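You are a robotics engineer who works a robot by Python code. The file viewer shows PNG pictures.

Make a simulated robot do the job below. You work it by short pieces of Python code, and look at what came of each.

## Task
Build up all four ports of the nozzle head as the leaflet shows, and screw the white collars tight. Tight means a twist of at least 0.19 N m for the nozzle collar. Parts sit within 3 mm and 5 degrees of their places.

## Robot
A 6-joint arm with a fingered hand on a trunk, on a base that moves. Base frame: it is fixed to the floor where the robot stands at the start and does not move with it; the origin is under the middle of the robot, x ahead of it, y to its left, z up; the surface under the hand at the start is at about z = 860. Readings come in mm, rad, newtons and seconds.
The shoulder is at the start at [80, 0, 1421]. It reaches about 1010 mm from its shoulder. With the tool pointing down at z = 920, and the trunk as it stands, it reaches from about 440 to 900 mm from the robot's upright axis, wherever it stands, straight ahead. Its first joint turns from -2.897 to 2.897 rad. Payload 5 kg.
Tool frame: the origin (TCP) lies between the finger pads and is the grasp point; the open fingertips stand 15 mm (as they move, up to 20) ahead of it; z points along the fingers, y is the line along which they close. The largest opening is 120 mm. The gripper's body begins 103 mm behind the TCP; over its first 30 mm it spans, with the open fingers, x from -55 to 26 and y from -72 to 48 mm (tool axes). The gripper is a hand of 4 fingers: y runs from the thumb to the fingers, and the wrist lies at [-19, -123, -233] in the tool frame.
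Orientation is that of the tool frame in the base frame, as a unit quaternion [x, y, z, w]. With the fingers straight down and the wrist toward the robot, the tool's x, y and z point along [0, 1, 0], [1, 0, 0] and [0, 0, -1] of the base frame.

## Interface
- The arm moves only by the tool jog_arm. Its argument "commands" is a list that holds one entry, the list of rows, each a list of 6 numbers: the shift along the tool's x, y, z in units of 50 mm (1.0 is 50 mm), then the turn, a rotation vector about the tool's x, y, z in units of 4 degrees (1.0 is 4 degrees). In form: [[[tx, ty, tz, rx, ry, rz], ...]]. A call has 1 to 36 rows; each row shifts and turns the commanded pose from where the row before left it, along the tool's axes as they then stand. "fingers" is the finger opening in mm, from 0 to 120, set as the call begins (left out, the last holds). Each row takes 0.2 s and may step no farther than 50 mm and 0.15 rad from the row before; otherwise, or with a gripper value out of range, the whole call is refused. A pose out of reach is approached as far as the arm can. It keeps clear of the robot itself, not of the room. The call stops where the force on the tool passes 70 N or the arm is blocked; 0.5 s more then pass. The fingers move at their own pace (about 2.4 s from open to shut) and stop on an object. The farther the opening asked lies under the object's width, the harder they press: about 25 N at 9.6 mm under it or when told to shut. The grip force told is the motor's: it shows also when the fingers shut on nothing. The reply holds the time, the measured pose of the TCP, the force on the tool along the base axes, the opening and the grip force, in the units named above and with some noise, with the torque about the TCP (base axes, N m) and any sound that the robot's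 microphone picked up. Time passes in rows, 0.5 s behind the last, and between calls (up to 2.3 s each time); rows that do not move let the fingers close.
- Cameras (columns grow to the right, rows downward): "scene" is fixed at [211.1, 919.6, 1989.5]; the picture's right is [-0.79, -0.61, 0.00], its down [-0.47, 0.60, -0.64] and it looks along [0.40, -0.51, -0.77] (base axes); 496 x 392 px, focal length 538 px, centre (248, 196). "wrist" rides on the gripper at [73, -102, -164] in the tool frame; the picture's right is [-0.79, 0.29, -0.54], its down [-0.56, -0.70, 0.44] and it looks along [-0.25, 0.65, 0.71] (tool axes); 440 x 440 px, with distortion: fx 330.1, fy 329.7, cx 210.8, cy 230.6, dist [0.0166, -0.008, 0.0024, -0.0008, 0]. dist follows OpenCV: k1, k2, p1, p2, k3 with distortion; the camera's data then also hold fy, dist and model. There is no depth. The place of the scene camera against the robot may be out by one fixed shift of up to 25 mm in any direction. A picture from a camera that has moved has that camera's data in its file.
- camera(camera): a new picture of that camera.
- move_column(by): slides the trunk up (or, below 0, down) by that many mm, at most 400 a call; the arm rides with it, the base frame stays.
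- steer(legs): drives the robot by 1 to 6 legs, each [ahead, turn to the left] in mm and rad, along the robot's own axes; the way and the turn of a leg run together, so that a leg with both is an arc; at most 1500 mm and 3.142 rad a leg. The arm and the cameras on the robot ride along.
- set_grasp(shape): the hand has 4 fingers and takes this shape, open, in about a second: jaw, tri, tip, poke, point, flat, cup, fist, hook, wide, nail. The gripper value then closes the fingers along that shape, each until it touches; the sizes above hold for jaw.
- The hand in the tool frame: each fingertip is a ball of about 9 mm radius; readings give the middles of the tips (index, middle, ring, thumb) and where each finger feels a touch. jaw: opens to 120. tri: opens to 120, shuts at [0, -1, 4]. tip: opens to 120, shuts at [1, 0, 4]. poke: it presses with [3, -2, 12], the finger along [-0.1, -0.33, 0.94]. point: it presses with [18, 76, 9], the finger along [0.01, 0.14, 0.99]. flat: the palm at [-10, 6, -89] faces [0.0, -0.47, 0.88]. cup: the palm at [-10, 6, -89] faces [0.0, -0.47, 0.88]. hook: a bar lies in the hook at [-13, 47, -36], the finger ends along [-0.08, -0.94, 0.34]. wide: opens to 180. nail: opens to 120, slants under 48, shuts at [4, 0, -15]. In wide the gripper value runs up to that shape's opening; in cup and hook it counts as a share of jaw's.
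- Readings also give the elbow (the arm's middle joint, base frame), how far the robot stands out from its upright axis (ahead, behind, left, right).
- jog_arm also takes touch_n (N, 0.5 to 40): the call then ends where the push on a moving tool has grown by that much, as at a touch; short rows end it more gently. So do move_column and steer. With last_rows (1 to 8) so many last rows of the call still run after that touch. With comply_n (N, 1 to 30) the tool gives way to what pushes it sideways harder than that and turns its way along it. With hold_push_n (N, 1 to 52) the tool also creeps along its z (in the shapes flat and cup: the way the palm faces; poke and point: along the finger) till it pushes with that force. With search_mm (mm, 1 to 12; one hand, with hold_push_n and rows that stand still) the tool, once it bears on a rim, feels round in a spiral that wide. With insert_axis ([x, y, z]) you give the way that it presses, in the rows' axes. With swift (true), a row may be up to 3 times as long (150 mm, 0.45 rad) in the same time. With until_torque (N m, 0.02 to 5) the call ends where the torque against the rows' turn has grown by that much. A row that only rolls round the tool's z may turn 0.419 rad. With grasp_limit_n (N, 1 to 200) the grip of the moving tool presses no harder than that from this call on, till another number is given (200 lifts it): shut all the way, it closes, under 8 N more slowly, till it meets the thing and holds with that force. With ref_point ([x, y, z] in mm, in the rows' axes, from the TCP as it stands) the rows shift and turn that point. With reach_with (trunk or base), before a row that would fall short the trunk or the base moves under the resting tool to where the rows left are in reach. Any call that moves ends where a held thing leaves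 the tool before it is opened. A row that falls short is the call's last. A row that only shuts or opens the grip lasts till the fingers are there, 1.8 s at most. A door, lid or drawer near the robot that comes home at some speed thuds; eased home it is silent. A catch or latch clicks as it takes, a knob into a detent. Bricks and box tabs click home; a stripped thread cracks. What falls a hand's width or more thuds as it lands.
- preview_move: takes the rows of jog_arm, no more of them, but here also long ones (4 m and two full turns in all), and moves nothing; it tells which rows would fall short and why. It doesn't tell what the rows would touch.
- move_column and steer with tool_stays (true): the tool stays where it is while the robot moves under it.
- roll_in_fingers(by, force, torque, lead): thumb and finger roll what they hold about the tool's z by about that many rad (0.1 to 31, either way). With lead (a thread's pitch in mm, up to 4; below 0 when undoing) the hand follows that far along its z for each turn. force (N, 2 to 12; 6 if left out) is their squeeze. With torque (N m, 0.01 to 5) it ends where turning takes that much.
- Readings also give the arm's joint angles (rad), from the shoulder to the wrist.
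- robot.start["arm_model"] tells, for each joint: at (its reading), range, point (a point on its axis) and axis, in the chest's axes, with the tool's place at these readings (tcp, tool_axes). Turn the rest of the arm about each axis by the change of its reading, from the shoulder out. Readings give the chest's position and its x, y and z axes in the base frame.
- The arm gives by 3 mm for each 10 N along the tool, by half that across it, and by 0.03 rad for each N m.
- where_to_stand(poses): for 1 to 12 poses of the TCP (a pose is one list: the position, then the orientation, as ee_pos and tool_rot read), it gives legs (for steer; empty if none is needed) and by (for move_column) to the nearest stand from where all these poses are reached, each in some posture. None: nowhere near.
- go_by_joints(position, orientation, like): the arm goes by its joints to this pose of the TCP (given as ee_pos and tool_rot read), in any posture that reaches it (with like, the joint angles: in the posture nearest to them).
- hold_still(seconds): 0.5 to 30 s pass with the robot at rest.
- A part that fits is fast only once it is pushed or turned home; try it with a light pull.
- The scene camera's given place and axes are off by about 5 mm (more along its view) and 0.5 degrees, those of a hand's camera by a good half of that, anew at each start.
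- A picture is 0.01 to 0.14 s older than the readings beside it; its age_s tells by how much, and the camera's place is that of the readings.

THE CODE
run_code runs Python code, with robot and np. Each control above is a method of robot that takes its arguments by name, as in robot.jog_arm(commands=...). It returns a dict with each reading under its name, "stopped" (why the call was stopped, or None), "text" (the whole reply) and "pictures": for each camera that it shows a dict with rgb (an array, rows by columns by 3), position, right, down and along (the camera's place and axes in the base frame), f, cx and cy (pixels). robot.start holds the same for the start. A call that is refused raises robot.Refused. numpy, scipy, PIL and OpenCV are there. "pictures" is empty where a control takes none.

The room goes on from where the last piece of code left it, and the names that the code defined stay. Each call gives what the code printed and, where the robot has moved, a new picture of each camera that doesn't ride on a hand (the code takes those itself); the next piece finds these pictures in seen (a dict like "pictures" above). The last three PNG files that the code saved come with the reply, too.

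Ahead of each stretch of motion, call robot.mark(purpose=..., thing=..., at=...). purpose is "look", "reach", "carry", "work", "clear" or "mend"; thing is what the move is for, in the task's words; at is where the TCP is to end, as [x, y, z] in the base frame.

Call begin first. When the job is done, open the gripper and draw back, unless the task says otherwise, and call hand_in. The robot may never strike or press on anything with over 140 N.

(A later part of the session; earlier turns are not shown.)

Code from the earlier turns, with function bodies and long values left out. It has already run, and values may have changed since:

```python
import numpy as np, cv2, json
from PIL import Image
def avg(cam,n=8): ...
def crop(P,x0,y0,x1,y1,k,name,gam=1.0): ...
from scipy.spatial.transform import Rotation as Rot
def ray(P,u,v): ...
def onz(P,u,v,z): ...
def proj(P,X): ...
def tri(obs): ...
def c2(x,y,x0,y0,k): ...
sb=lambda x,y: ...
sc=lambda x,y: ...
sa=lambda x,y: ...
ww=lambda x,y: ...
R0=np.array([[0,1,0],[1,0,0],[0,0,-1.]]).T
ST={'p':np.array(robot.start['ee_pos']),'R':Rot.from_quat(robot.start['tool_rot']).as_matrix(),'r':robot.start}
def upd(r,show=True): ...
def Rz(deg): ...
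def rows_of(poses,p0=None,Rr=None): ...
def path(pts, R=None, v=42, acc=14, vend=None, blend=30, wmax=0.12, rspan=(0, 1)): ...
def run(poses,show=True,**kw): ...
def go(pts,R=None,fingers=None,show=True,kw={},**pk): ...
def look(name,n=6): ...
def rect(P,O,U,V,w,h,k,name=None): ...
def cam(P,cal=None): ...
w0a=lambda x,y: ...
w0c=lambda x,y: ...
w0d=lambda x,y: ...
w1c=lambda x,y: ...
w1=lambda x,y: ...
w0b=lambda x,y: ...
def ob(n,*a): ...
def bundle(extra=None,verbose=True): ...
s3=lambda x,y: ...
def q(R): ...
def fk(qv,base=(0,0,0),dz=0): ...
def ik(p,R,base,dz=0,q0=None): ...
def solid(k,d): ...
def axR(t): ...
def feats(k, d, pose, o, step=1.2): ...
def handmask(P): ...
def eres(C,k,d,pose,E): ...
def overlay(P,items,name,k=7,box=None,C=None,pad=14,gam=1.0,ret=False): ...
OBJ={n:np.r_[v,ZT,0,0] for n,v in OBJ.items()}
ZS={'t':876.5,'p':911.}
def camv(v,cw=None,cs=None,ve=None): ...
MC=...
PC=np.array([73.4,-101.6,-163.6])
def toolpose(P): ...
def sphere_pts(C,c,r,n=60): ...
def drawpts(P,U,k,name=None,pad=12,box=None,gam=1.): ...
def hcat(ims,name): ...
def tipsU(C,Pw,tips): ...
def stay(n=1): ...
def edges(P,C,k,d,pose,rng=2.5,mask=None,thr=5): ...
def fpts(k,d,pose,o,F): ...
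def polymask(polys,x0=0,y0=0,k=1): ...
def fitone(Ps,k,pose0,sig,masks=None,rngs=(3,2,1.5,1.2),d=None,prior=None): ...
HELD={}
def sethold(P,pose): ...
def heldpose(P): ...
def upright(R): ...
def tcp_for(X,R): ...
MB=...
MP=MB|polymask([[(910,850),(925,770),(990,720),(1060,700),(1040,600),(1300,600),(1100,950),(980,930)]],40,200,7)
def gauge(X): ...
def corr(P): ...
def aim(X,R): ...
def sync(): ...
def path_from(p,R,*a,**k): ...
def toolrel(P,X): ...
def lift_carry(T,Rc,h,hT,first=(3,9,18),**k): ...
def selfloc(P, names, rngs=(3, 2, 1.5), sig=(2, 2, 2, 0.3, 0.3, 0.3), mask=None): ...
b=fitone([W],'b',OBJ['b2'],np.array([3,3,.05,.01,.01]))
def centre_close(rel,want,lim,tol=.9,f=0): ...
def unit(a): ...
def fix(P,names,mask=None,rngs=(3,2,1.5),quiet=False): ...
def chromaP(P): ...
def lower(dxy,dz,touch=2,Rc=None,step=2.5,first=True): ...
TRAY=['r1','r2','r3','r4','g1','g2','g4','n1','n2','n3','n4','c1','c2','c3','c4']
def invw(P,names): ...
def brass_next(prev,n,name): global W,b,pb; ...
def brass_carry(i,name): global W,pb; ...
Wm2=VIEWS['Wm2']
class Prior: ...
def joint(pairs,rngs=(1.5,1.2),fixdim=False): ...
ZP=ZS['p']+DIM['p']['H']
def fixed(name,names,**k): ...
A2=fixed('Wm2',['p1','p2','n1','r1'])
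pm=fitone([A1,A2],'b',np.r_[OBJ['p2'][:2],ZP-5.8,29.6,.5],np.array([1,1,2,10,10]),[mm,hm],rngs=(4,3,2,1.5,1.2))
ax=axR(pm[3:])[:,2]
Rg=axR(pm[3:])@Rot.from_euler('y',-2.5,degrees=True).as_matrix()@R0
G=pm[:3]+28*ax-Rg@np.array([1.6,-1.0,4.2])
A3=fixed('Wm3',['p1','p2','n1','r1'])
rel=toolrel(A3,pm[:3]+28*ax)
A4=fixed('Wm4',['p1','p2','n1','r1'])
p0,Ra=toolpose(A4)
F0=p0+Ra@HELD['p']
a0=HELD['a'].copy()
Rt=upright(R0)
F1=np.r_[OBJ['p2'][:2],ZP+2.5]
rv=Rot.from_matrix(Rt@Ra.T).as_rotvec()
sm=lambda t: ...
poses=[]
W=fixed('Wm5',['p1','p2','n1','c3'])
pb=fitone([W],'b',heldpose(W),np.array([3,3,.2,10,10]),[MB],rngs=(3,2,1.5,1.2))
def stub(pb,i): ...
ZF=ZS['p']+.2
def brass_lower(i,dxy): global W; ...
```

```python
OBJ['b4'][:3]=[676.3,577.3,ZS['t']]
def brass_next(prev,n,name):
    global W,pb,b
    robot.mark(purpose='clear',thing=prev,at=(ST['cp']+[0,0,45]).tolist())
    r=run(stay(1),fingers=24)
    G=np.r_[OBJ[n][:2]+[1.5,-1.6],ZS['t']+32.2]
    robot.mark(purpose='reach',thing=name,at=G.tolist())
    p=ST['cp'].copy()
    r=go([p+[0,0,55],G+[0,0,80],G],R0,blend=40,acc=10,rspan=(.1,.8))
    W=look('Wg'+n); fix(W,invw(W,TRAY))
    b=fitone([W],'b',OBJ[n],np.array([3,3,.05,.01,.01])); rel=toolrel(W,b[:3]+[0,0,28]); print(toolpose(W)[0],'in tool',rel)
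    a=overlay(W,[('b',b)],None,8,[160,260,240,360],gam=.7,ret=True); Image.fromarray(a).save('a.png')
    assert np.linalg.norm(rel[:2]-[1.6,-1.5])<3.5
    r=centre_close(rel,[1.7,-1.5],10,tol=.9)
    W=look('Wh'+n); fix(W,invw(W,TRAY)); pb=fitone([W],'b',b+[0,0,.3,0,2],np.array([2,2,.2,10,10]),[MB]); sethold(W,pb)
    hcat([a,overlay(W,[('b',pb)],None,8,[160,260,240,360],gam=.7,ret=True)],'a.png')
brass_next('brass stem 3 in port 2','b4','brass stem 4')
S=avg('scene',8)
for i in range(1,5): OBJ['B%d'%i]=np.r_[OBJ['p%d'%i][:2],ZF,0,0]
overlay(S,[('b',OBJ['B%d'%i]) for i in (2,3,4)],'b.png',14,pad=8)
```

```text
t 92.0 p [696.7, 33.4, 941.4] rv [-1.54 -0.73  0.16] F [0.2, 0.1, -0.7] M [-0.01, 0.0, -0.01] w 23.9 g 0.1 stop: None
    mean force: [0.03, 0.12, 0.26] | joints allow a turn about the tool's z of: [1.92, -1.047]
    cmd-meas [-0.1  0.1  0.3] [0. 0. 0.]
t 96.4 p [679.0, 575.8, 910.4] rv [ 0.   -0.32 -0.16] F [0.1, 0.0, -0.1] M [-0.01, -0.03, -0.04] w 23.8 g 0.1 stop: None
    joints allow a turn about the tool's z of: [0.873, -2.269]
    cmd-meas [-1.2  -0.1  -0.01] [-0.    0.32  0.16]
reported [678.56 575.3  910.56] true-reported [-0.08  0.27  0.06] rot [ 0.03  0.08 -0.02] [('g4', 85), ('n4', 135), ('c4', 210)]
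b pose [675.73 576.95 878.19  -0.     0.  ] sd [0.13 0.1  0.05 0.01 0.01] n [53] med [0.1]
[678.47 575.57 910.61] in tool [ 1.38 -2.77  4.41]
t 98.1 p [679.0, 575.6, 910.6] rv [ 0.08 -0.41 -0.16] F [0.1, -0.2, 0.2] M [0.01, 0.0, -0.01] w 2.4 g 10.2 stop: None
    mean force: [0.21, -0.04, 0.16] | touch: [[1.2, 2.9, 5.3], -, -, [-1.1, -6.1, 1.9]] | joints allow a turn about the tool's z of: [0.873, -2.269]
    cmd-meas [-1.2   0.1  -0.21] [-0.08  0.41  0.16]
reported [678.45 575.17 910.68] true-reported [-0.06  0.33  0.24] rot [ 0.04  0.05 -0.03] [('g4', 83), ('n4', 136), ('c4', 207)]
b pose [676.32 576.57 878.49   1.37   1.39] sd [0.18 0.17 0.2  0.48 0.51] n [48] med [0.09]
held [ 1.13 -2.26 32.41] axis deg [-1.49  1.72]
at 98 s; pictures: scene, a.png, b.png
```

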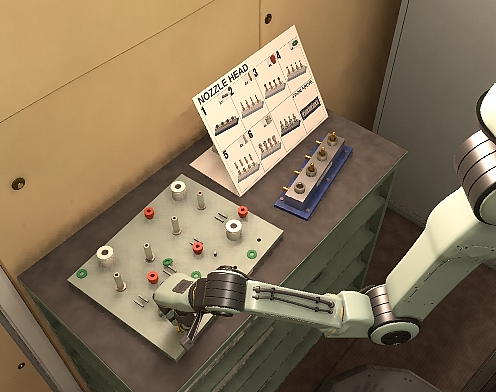

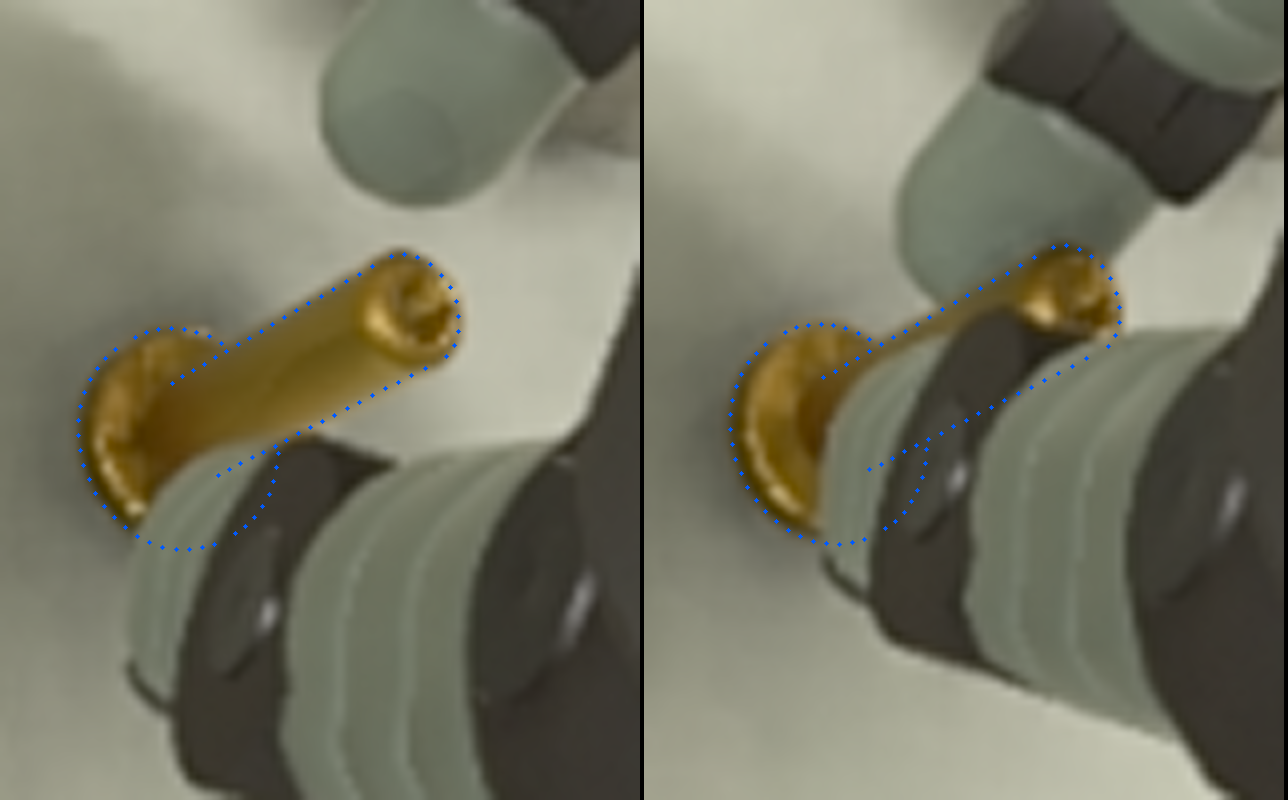

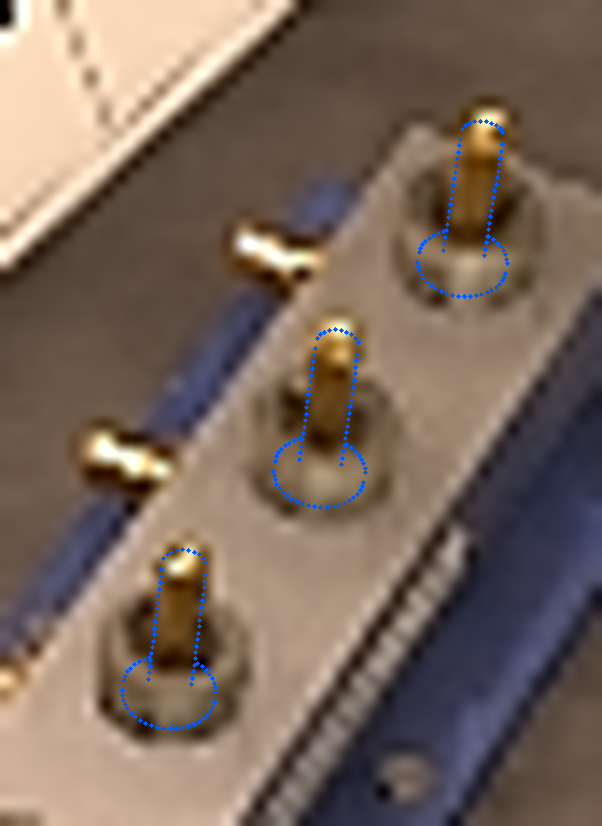

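```python
def brass_carry(i,name):
    global pb,W
    assert ST['r']['gripper_force']>4 and ST['r']['width']>1.5
    HELD['a']=unit([-.025,.045,-1]); HELD['p'][:2]+=[.3,-.6]
    Rt=upright(R0); T=tcp_for([*OBJ['p%d'%i][:2],ZP+3.5],Rt)
    robot.mark(purpose='carry',thing='%s to port %d'%(name,i),at=(T-[0,0,19]).tolist())
    r=run(lift_carry(T,Rt,995,38))
    W=look('Wb%d'%i); W['mask']=MP; fix(W,['p%d'%j for j in (i-1,i,i+1) if 1<=j<=4]+invw(W,TRAY))
    pb=fitone([W],'b',heldpose(W),np.array([3,3,.2,10,10]),[MB],rngs=(3,2,1.5,1.2)); sethold(W,pb); print('pinch',HELD['p']+28*HELD['a']); stub(pb,i)
    hcat([overlay(W,[('b',pb),('p',OBJ['p%d'%i])],None,10,[145,265,240,355],gam=.7,ret=True),overlay(chromaP(W),[('b',pb)],None,9,[145,265,240,355],C=cam(W),ret=True)],'a.png')
brass_carry(1,'brass stem 4')
```

```text
t 102.6 p [685.9, 99.1, 961.1] rv [-1.3  -2.59 -0.08] F [0.1, 0.4, 0.0] M [0.0, 0.02, 0.02] w 0.6 g 10.0 stop: None
    touch: [[1.1, 2.1, 5.1], -, -, [-0.3, -6.5, 4.2]] | joints allow a turn about the tool's z of: [1.745, -0.873]
    cmd-meas [0.15 2.93 0.64] [-0.14  0.02  0.08]
reported [685.57 100.45 961.29] true-reported [0.52 0.22 0.28] rot [ 0.13 -0.02  0.13] [('p1', 107), ('p2', 7), ('r1', 152), ('n1', 135), ('c3', 222)]
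b pose [683.36 101.38 929.03  -0.1    1.45] sd [0.21 0.19 0.2  0.53 0.53] n [48] med [0.11]
held [ 1.42 -4.23 32.35] axis deg [-1.19  4.09]
pinch [ 0.84 -2.23  4.43]
flange off [-1.29 -1.27] stub off [-1.53 -1.29]
at 103 s; pictures: scene, a.png
```

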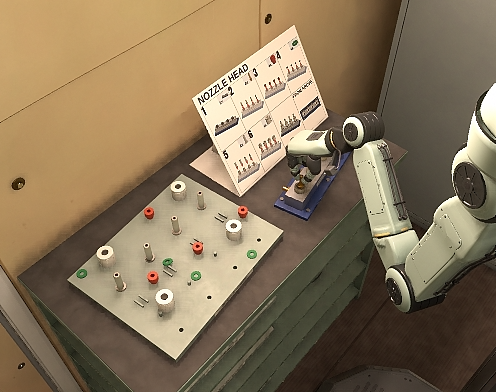

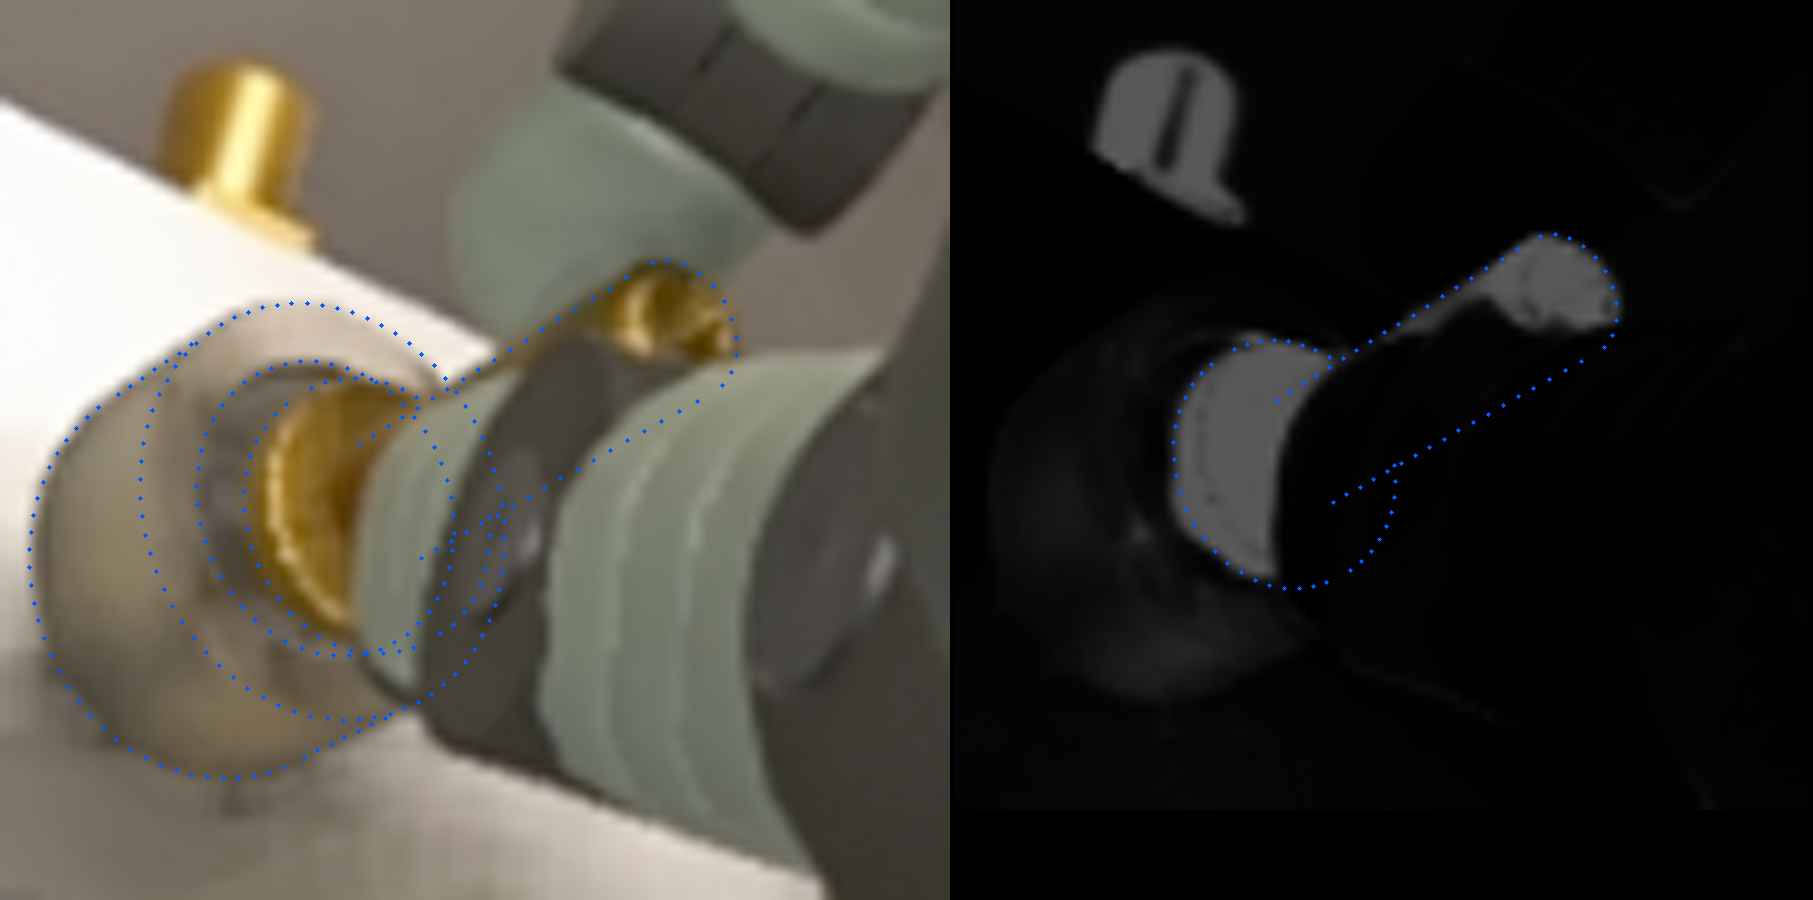

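```python
i=1
W=look('Wb1b'); W['mask']=MP; fix(W,['p1']+invw(W,TRAY))
pb=fitone([W],'b',heldpose(W),np.array([3,3,.2,10,10]),[MB],rngs=(2,1.5,1.2)); stub(pb,1); print(ST['cp'],toolpose(W)[0])
```

```text
reported [685.57 100.45 961.29] true-reported [0.47 0.2  0.37] rot [ 0.12 -0.01  0.13] [('p1', 107), ('r1', 152), ('n1', 135), ('c3', 223)]
b pose [683.3  101.36 929.12  -0.09   1.49] sd [0.21 0.2  0.2  0.53 0.53] n [48] med [0.12]
flange off [-1.35 -1.29] stub off [-1.6  -1.31]
[686.05 102.03 961.74] [686.04 100.67 961.66]
at 103 s; pictures: none, as the robot has not moved
```

```python
r=run([(ST['cp']+[1.3,1.4,-1.8],ST['cR'])])
W=look('Wb1c'); W['mask']=MP; fix(W,['p1']+invw(W,TRAY))
pb=fitone([W],'b',heldpose(W),np.array([3,3,.2,10,10]),[MB],rngs=(2,1.5,1.2)); s=stub(pb,1); sethold(W,pb)
e=OBJ['p1'][:2]-s[:2]+[-.25,.15]; print(e)
if np.linalg.norm(e)<1.2: print(brass_lower(1,e))
```

```text
t 103.1 p [687.6, 101.8, 960.0] rv [-1.3  -2.59 -0.08] F [-0.1, 0.2, 0.4] M [-0.02, -0.05, -0.03] w 0.6 g 10.0 stop: None
    touch: [[1.2, 3.0, 6.1], -, -, [-0.7, -6.3, 4.4]] | joints allow a turn about the tool's z of: [1.745, -0.873]
    cmd-meas [-0.25  1.63 -0.06] [-0.14  0.02  0.08]
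reported [688.04 103.69 959.88] true-reported [-0.46 -0.76 -0.14] rot [-0.02  0.06 -0.  ] [('p1', 111), ('r1', 152), ('n1', 136), ('c3', 210)]
b pose [684.73 103.83 927.2    0.26   1.67] sd [0.23 0.2  0.2  0.54 0.57] n [49] med [0.19]
flange off [0.08 1.18] stub off [-0.19  1.22]
held [ 1.69 -4.35 32.34] axis deg [-1.66  4.32]
[-0.06 -1.07]
t 105.7 p [687.4, 101.4, 941.5] rv [-1.3  -2.59 -0.08] F [1.0, 0.4, -0.8] M [0.01, -0.01, 0.01] w 0.6 g 10.4 stop: None
    touch: [[0.9, 2.9, 6.0], -, -, [0.4, -6.2, 3.8]] | joints allow a turn about the tool's z of: [1.745, -1.047]
    cmd-meas [-0.11  0.95  0.58] [-0.14  0.02  0.08]
reported [686.65 101.88 941.87] true-reported [ 1.02 -0.08  0.82] rot [0.02 0.03 0.03] [('p1', 61), ('r1', 153), ('n1', 138), ('c3', 163)]
[684.82 102.72 910.15   0.28   1.67]
True
at 106 s; pictures: scene, c.png
```

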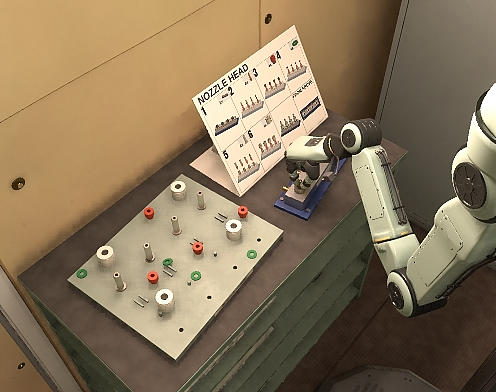

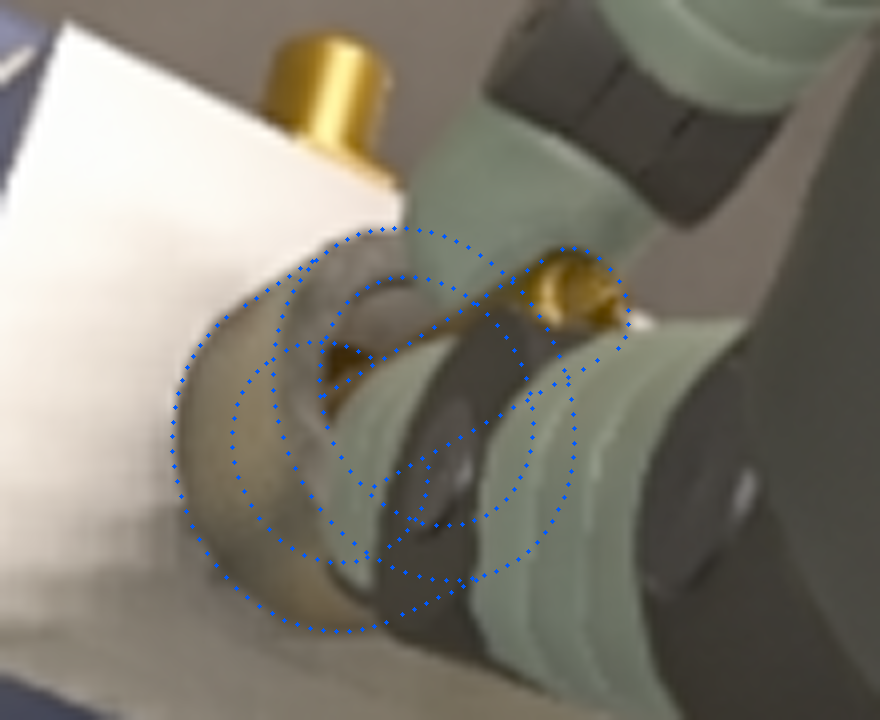

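```python
PIN=np.array([1.5,-1.0,4.2])   # where a pinched part's axis should lie in the tool frame
def reach(prev,n,name,s,w,R=R0,h=990,via=(),rel_w=None,hin=None):
    global W,b,rel
    k=n[0]
    if prev:
        robot.mark(purpose='clear',thing=prev,at=(ST['cp']+[0,0,45]).tolist())
        r=run(stay(1),fingers=rel_w or w)
    G=OBJ[n][:3]+[0,0,s]-R@PIN
    robot.mark(purpose='reach',thing=name,at=G.tolist())
    p=ST['cp'].copy()
    r=go([np.r_[p[:2],max(h,p[2]+50)],*via,np.r_[G[:2],hin or h],G],R,fingers=w,blend=40,acc=10,rspan=(.15,.8))
    if n in TRAY: TRAY.remove(n)
    W=look('Wg'+n); W['mask']=fingermask(W); fix(W,invw(W,TRAY)+[n])
    b=fitone([W],k,OBJ[n],np.array([3,3,.05,.01,.01])); rel=toolrel(W,b[:3]+[0,0,s]); print(toolpose(W)[0],'in tool',rel)
    overlay(W,[(k,b)],'a.png',7,[130,220,280,380],gam=.7)
def fingermask(P,tips=None):
    # hand outline moved with the fingertips
    tips=P['tips'] if tips is None else tips
    C0={'position':PC,'right':MC[:,0],'down':MC[:,1],'along':MC[:,2],**{k:P[k] for k in('f','fy','cx','cy','dist')}}
    di=(proj(C0,tips[0])-proj(C0,[1,20.8,4.5]))[0]*2.5; dt=(proj(C0,tips[3])-proj(C0,[-.3,-21.3,3]))[0]*2.5
    I=lambda x,y,f=1:np.array([x,y])+f*di; T=lambda x,y,f=1:np.array([x,y])+f*dt
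    idx=[[860,318],[760,340],[715,395],I(585,545,.6),I(520,620,.85),I(492,675),I(495,705),I(520,724),I(548,720),I(580,685),I(620,660,.8),I(680,610,.6),[800,560]]
    th=[[860,318],[800,520],T(680,590,.3),T(620,670,.4),T(572,780,.55),T(520,787,.8),T(490,780,.9),T(455,793),T(435,825),T(435,865),T(460,912),T(560,935,.8),T(620,975,.6),T(700,970,.5),[960,800],[1100,1020],[1100,390]]
    m=np.zeros((440,440),np.uint8)
    for pl in (idx,th): cv2.fillPoly(m,[np.round(np.array(pl)/2.5).astype(np.int32)],1)
    return cv2.dilate(m,np.ones((3,3),np.uint8))>0
reach('brass stem 4 in port 1','r1','red bush 1',19.5,40,h=985)
a=W['rgb'].copy(); a[W['mask']]*=[1,1,.4]; crop(a,0,0,440,440,2.5,'b.png',.7)
```

```text
t 107.6 p [687.4, 101.4, 941.6] rv [-1.46 -2.59 -0.08] F [0.1, 0.0, -0.7] M [-0.01, 0.0, 0.01] w 41.3 g 0.1 stop: None
    mean force: [-0.07, 0.03, 0.12] | joints allow a turn about the tool's z of: [1.745, -1.047]
    cmd-meas [-0.11  0.95  0.48] [0.03 0.02 0.08]
t 110.0 p [767.7, 239.6, 901.9] rv [-0.08 -0.24  0.08] F [-0.1, -0.8, 0.4] M [0.01, -0.01, -0.01] w 40.8 g 0.1 stop: None
    joints allow a turn about the tool's z of: [1.571, -1.571]
    cmd-meas [-1.55  1.37 -0.01] [ 0.08  0.24 -0.08]
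reported [767.5  240.46 902.5 ] true-reported [ 0.23 -0.05  0.02] rot [-0.1   0.16 -0.01] [('r4', 159), ('n1', 132), ('n2', 139), ('c1', 222), ('c3', 206), ('r1', 10)]
r pose [764.31 243.07 878.19   0.    -0.  ] sd [0.3  0.34 0.05 0.01 0.01] n [12] med [0.32]
[767.72 240.4  902.52] in tool [ 2.68 -3.42  4.82]
at 110 s; pictures: scene, a.png, b.png
```

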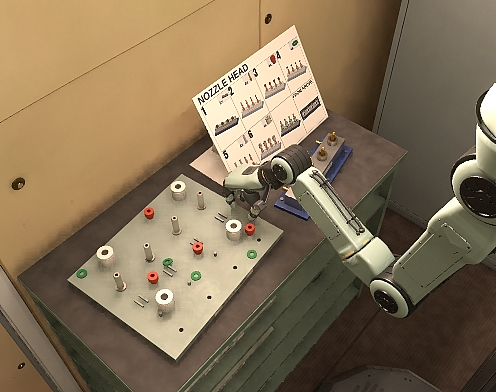

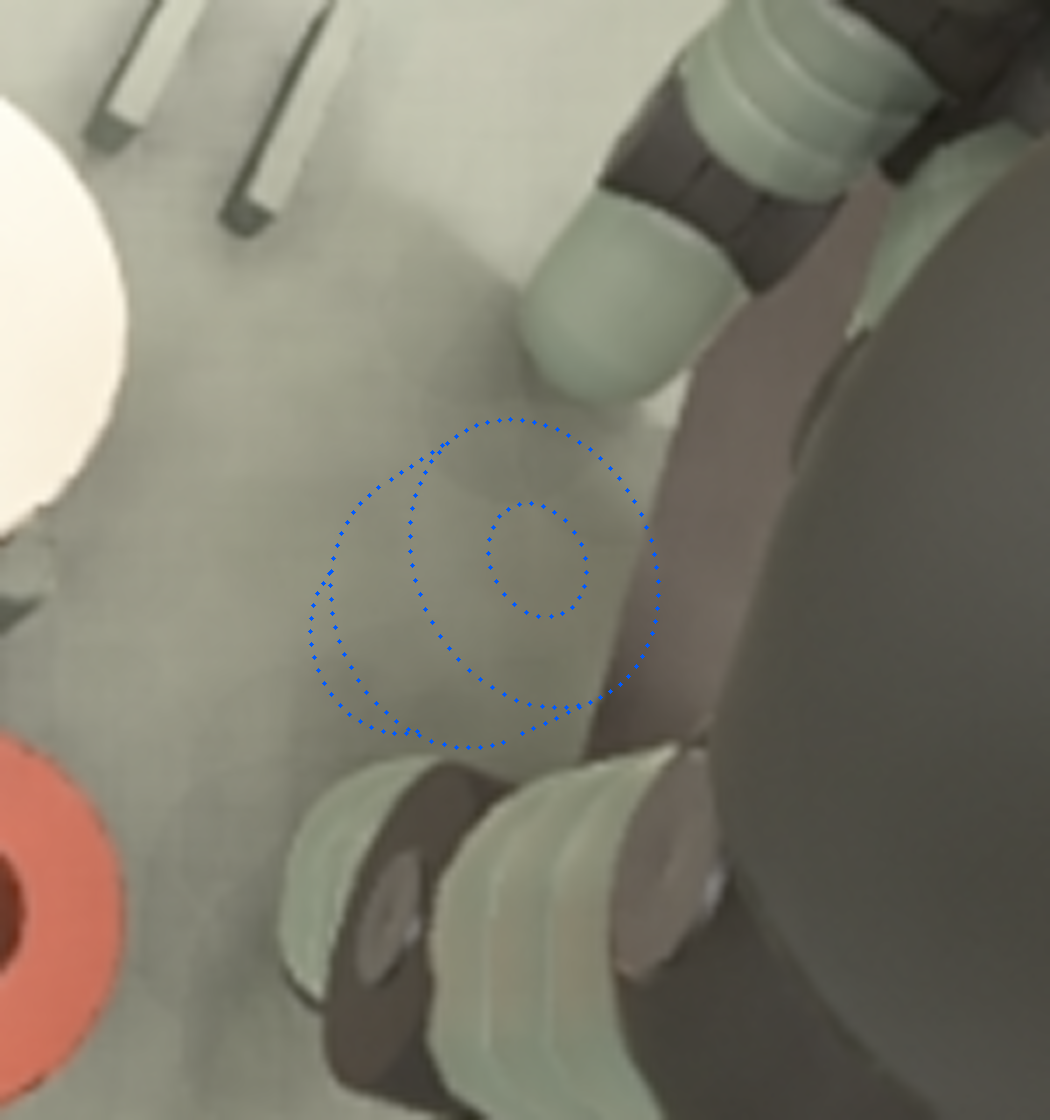

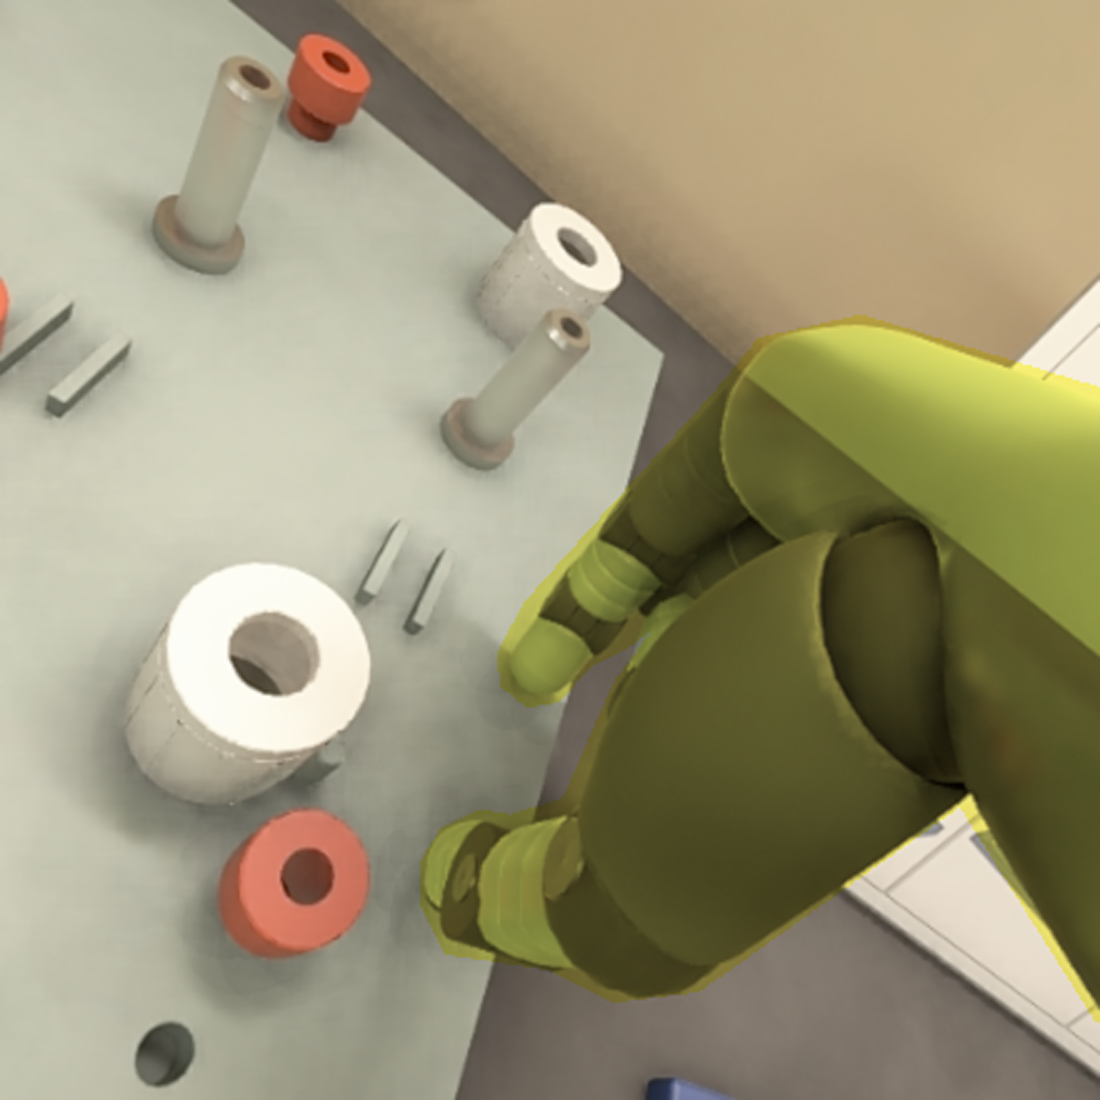

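```python
C=cam(W); X=onz(C,*w1(307,875),ZS['t']+25); print(X)
b=fitone([W],'r',np.r_[X[:2],ZS['t'],0,0],np.array([3,3,.05,3,3])); OBJ['r1']=np.r_[b[:3],0,0]
c=fitone([W],'c',OBJ['c1'],np.array([3,3,.05,.01,.01])); print(c-OBJ['c1'])
print('peg',onz(C,*w1(332,748),ZS['t']+11))
overlay(W,[('r',b),('c',OBJ['c1'])],'a.png',6,gam=.8)
S=avg('scene',8); overlay(S,[(n[0],OBJ[n]) for n in TRAY+['r1']]+[('b',OBJ['B%d'%i]) for i in (1,2,3,4)],'b.png',5,[60,120,360,365])
def path(pts,R=None,v=42,blend=30,wmax=0.11,rspan=(0,1),kin=.33,kout=.7,v0=5.,v1=2.,acc=None):
    P=[ST['cp']]+[np.array(p,float) for p in pts]; D=[P[0]]
    for i in range(1,len(P)-1):
        a,b,c=P[i-1],P[i],P[i+1]; la,lc=np.linalg.norm(b-a),np.linalg.norm(c-b)
        ra=min(blend,la*.5); rc=min(blend,lc*.5)
        s,e=b+(a-b)*ra/max(la,1e-6),b+(c-b)*rc/max(lc,1e-6)
        for t in np.linspace(0,1,12): D.append((1-t)**2*s+2*t*(1-t)*b+t*t*e)
    D.append(P[-1]); D=np.array(D); s=np.r_[0,np.cumsum(np.linalg.norm(np.diff(D,axis=0),axis=1))]; L=s[-1]
    R=ST['cR'] if R is None else R; rv=Rot.from_matrix(ST['cR'].T@R).as_rotvec(); ang=np.linalg.norm(rv)
    if ang>1e-3: vr=wmax/ang*L*(rspan[1]-rspan[0])
    else: vr=1e9
    x=0; xs=[]
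    while x<L-1e-6:
        st=min(v,v0+kout*x,v1+kin*(L-x))
        if x+st>L*rspan[0] and x<L*rspan[1]: st=min(st,vr)
        x=L if L-x-st<.7 else x+st; xs.append(x)
    f=np.array(xs)/L; g=np.clip((f-rspan[0])/(rspan[1]-rspan[0]),0,1)
    return [(np.array([np.interp(x*L,s,D[:,j]) for j in range(3)]),ST['cR']@Rot.from_rotvec(rv*y).as_matrix()) for x,y in zip(f,g)]
p=ST['cp']; G=OBJ['r1'][:3]+[0,0,19.5]-Rz(-45)@PIN
for q_,Q in path([p+[0,0,48],np.r_[G[:2],p[2]+48],G],Rz(-45),rspan=(.22,.72),blend=18): print(q_.round(1),np.degrees(Rot.from_matrix(Q@R0.T).as_rotvec()).round())
```

```text
[716.75 274.89 903.19]
r pose [716.39 274.93 878.19   0.4    0.1 ] sd [0.18 0.21 0.05 0.55 0.47] n [127] med [0.2]
c pose [745.6  302.96 878.18  -0.     0.  ] sd [0.05 0.04 0.05 0.01 0.01] n [220] med [0.2]
[ 0.01 -0.   -0.01 -0.    0.  ]
peg [747.52 279.37 889.19]
[766.1 241.  906.9] [ 0. -0.  0.]
[766.1 241.  915.4] [ 0. -0.  0.]
[766.1 241.  929.8] [ 0. -0.  0.]
[765.2 241.6 939.7] [ 0. -0. -4.]
[760.2 244.8 947.4] [  0.  -0. -11.]
[752.2 249.9 949.8] [  0.  -0. -17.]
[743.8 255.3 949.9] [  0.   0. -23.]
[735.5 260.7 949.9] [  0.   0. -29.]
[727.1 266.  949.5] [  0.   0. -36.]
[719.7 270.8 945.2] [  0.   0. -42.]
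[716.3 273.  936.3] [ -0.   0. -45.]
[716.  273.2 923. ] [ -0.   0. -45.]
[716.  273.2 914. ] [ -0.   0. -45.]
[716.  273.2 908. ] [ -0.   0. -45.]
[716.  273.2 904. ] [ -0.   0. -45.]
[716.  273.2 901.9] [ -0.   0. -45.]
at 110 s; pictures: a.png, b.png
```

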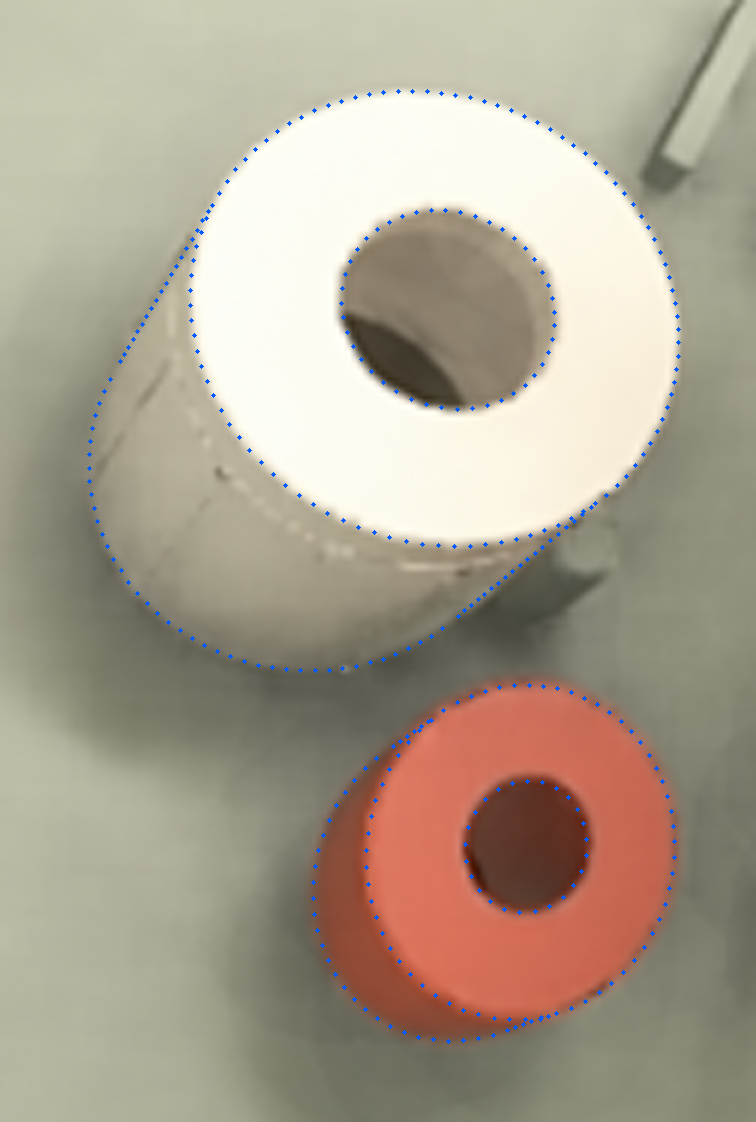

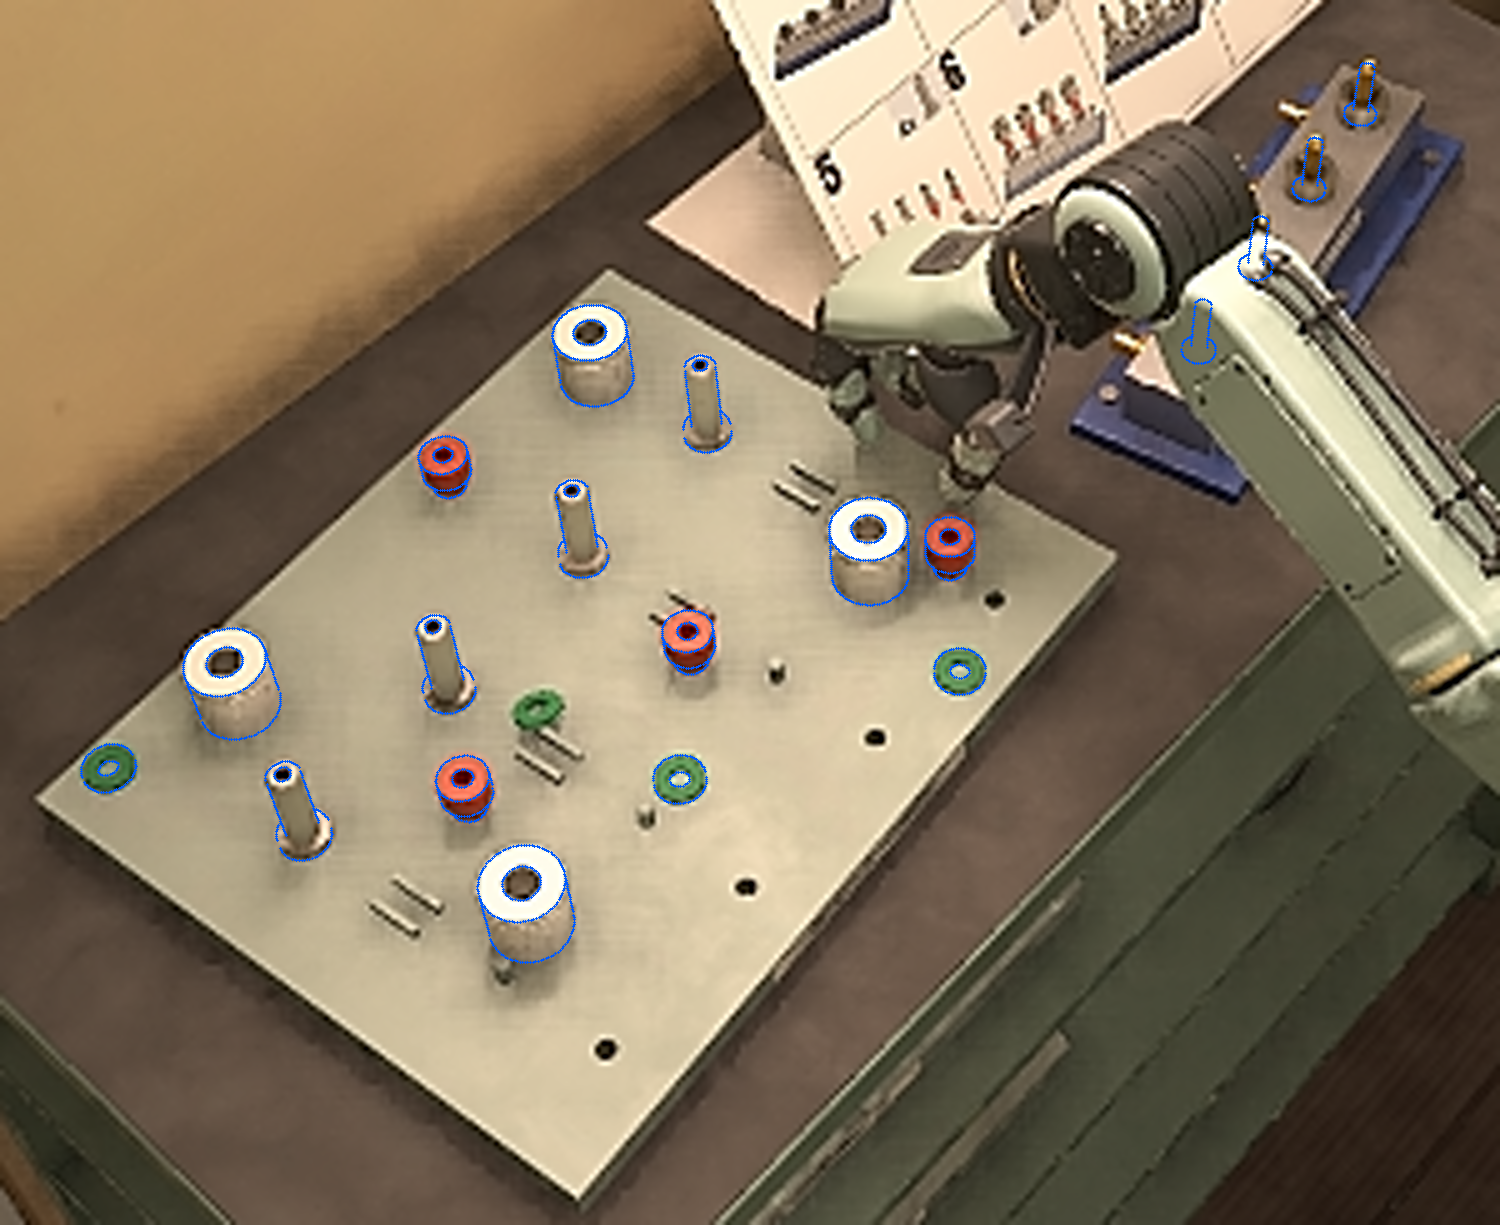

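```python
R45=Rz(-45); p=ST['cp'].copy(); G=OBJ['r1'][:3]+[0,0,19.5]-R45@PIN
robot.mark(purpose='mend',thing='red bush 1',at=G.tolist())
r=go([p+[0,0,46],np.r_[G[:2],p[2]+46],G+[0,0,24]],R45,fingers=43,rspan=(.26,.85),blend=18)
W=look('Wr1a'); W['mask']=fingermask(W); fix(W,invw(W,TRAY+['p1'])+['r1'],rngs=(4,3,2,1.5))
print(toolpose(W)[0],toolrel(W,OBJ['r1'][:3]+[0,0,19.5]))
overlay(W,[(n[0],OBJ[n]) for n in invw(W,TRAY+['p1','p2','p3','p4'])+['r1']],'a.png',3,[0,0,440,440],gam=.8)
```

```text
t 113.1 p [716.2, 272.7, 927.1] rv [  0.08  -0.42 -44.72] F [-0.3, 0.6, -0.1] M [-0.01, 0.01, -0.03] w 42.6 g 0.0 stop: None
    joints allow a turn about the tool's z of: [0.524, -2.094]
    cmd-meas [-0.17  0.47 -1.21] [ 0.08  0.41 -0.28]
reported [717.47 273.02 925.94] true-reported [-2.37 -0.71  0.81] rot [-0.04  0.12  0.12] [('g1', 75), ('n1', 138), ('c1', 221), ('c3', 223), ('r1', 126)]
[715.09 272.3  926.75] [ 2.67 -1.11 29.06]
at 113 s; pictures: scene, a.png
```

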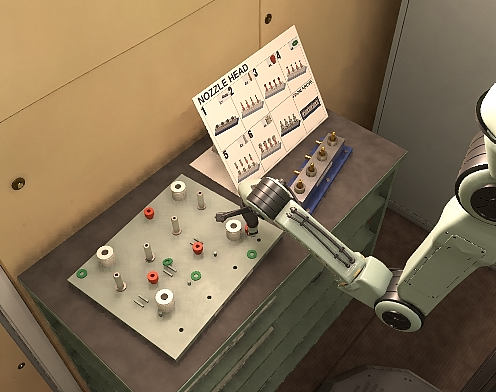

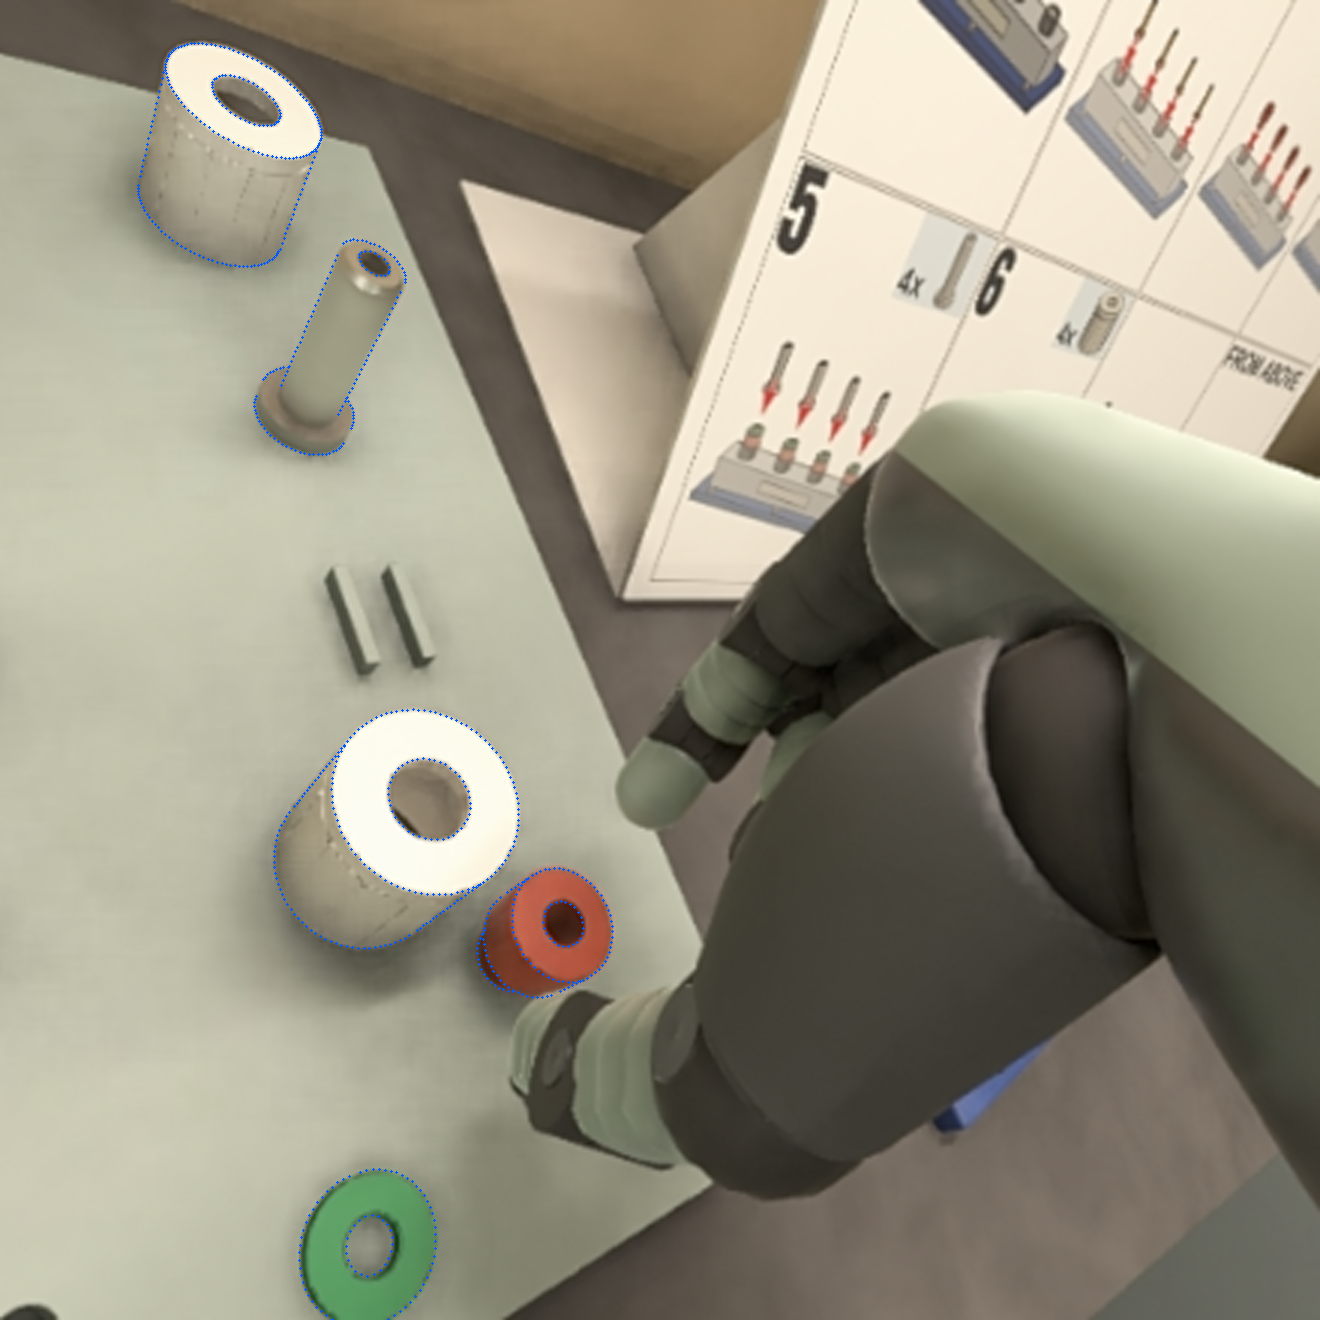

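```python
PIN=np.array([2.1,-1.0,4.2])
r=go([ST['cp']+[.3,.3,-24.2]],None,v0=8)
W=look('Wr1b'); W['mask']=fingermask(W); fix(W,invw(W,TRAY)+['r1'],rngs=(4,3,2,1.5))
rel=toolrel(W,OBJ['r1'][:3]+[0,0,19.5]); print(rel)
a=overlay(W,[('r',OBJ['r1'])],None,8,[160,250,250,370],gam=.7,ret=True)
assert np.linalg.norm(rel-PIN)<3.5
r=centre_close(rel,PIN[:2],10,tol=1.2); print(r['fingertips'])
W=look('Wr1c'); W['mask']=fingermask(W); fix(W,invw(W,TRAY),rngs=(4,3,2,1.5))
pb=fitone([W],'r',OBJ['r1'],np.array([3,3,.3,6,6])); sethold(W,pb)
hcat([a,overlay(W,[('r',pb)],None,8,[160,250,250,370],gam=.7,ret=True)],'a.png')
```

```text
t 114.4 p [718.2, 272.1, 902.4] rv [  0.08  -0.42 -44.72] F [0.8, 1.4, 0.7] M [0.0, 0.02, -0.01] w 42.6 g 0.0 stop: None
    joints allow a turn about the tool's z of: [0.698, -2.269]
    cmd-meas [-1.87  1.37 -0.71] [ 0.08  0.41 -0.28]
reported [716.72 272.26 903.13] true-reported [-0.85  0.15 -0.66] rot [0.11 0.05 0.01] [('g1', 73), ('n1', 140), ('c1', 223), ('c3', 155), ('r1', 144)]
[ 2.14 -1.43  4.78]
t 115.9 p [718.2, 272.1, 902.2] rv [  0.08  -0.42 -44.72] F [-0.1, -0.1, -0.2] M [0.02, -0.01, 0.01] w 18.7 g 10.1 stop: None
    mean force: [0.0, -0.05, 0.0] | touch: [[1.9, 8.2, 4.4], -, -, [-0.1, -14.7, 2.8]] | joints allow a turn about the tool's z of: [0.698, -2.269]
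    cmd-meas [-1.87  1.37 -0.51] [ 0.08  0.41 -0.28]
[[1.9, 14.7, 4.9], [-11.0, -4.2, -58.8], [-33.2, -7.8, -68.3], [0.6, -22.9, 3.0]]
reported [716.79 272.17 902.93] true-reported [-0.78  0.19 -0.7 ] rot [0.09 0.05 0.02] [('g1', 73), ('n1', 137), ('c1', 222), ('c3', 156)]
r pose [714.5  277.51 878.15   0.01  -0.23] sd [0.4  0.31 0.29 0.62 0.99] n [75] med [0.21]
held [ 2.5  -4.86 24.06] axis deg [0.07 0.25]
at 116 s; pictures: scene, a.png
```

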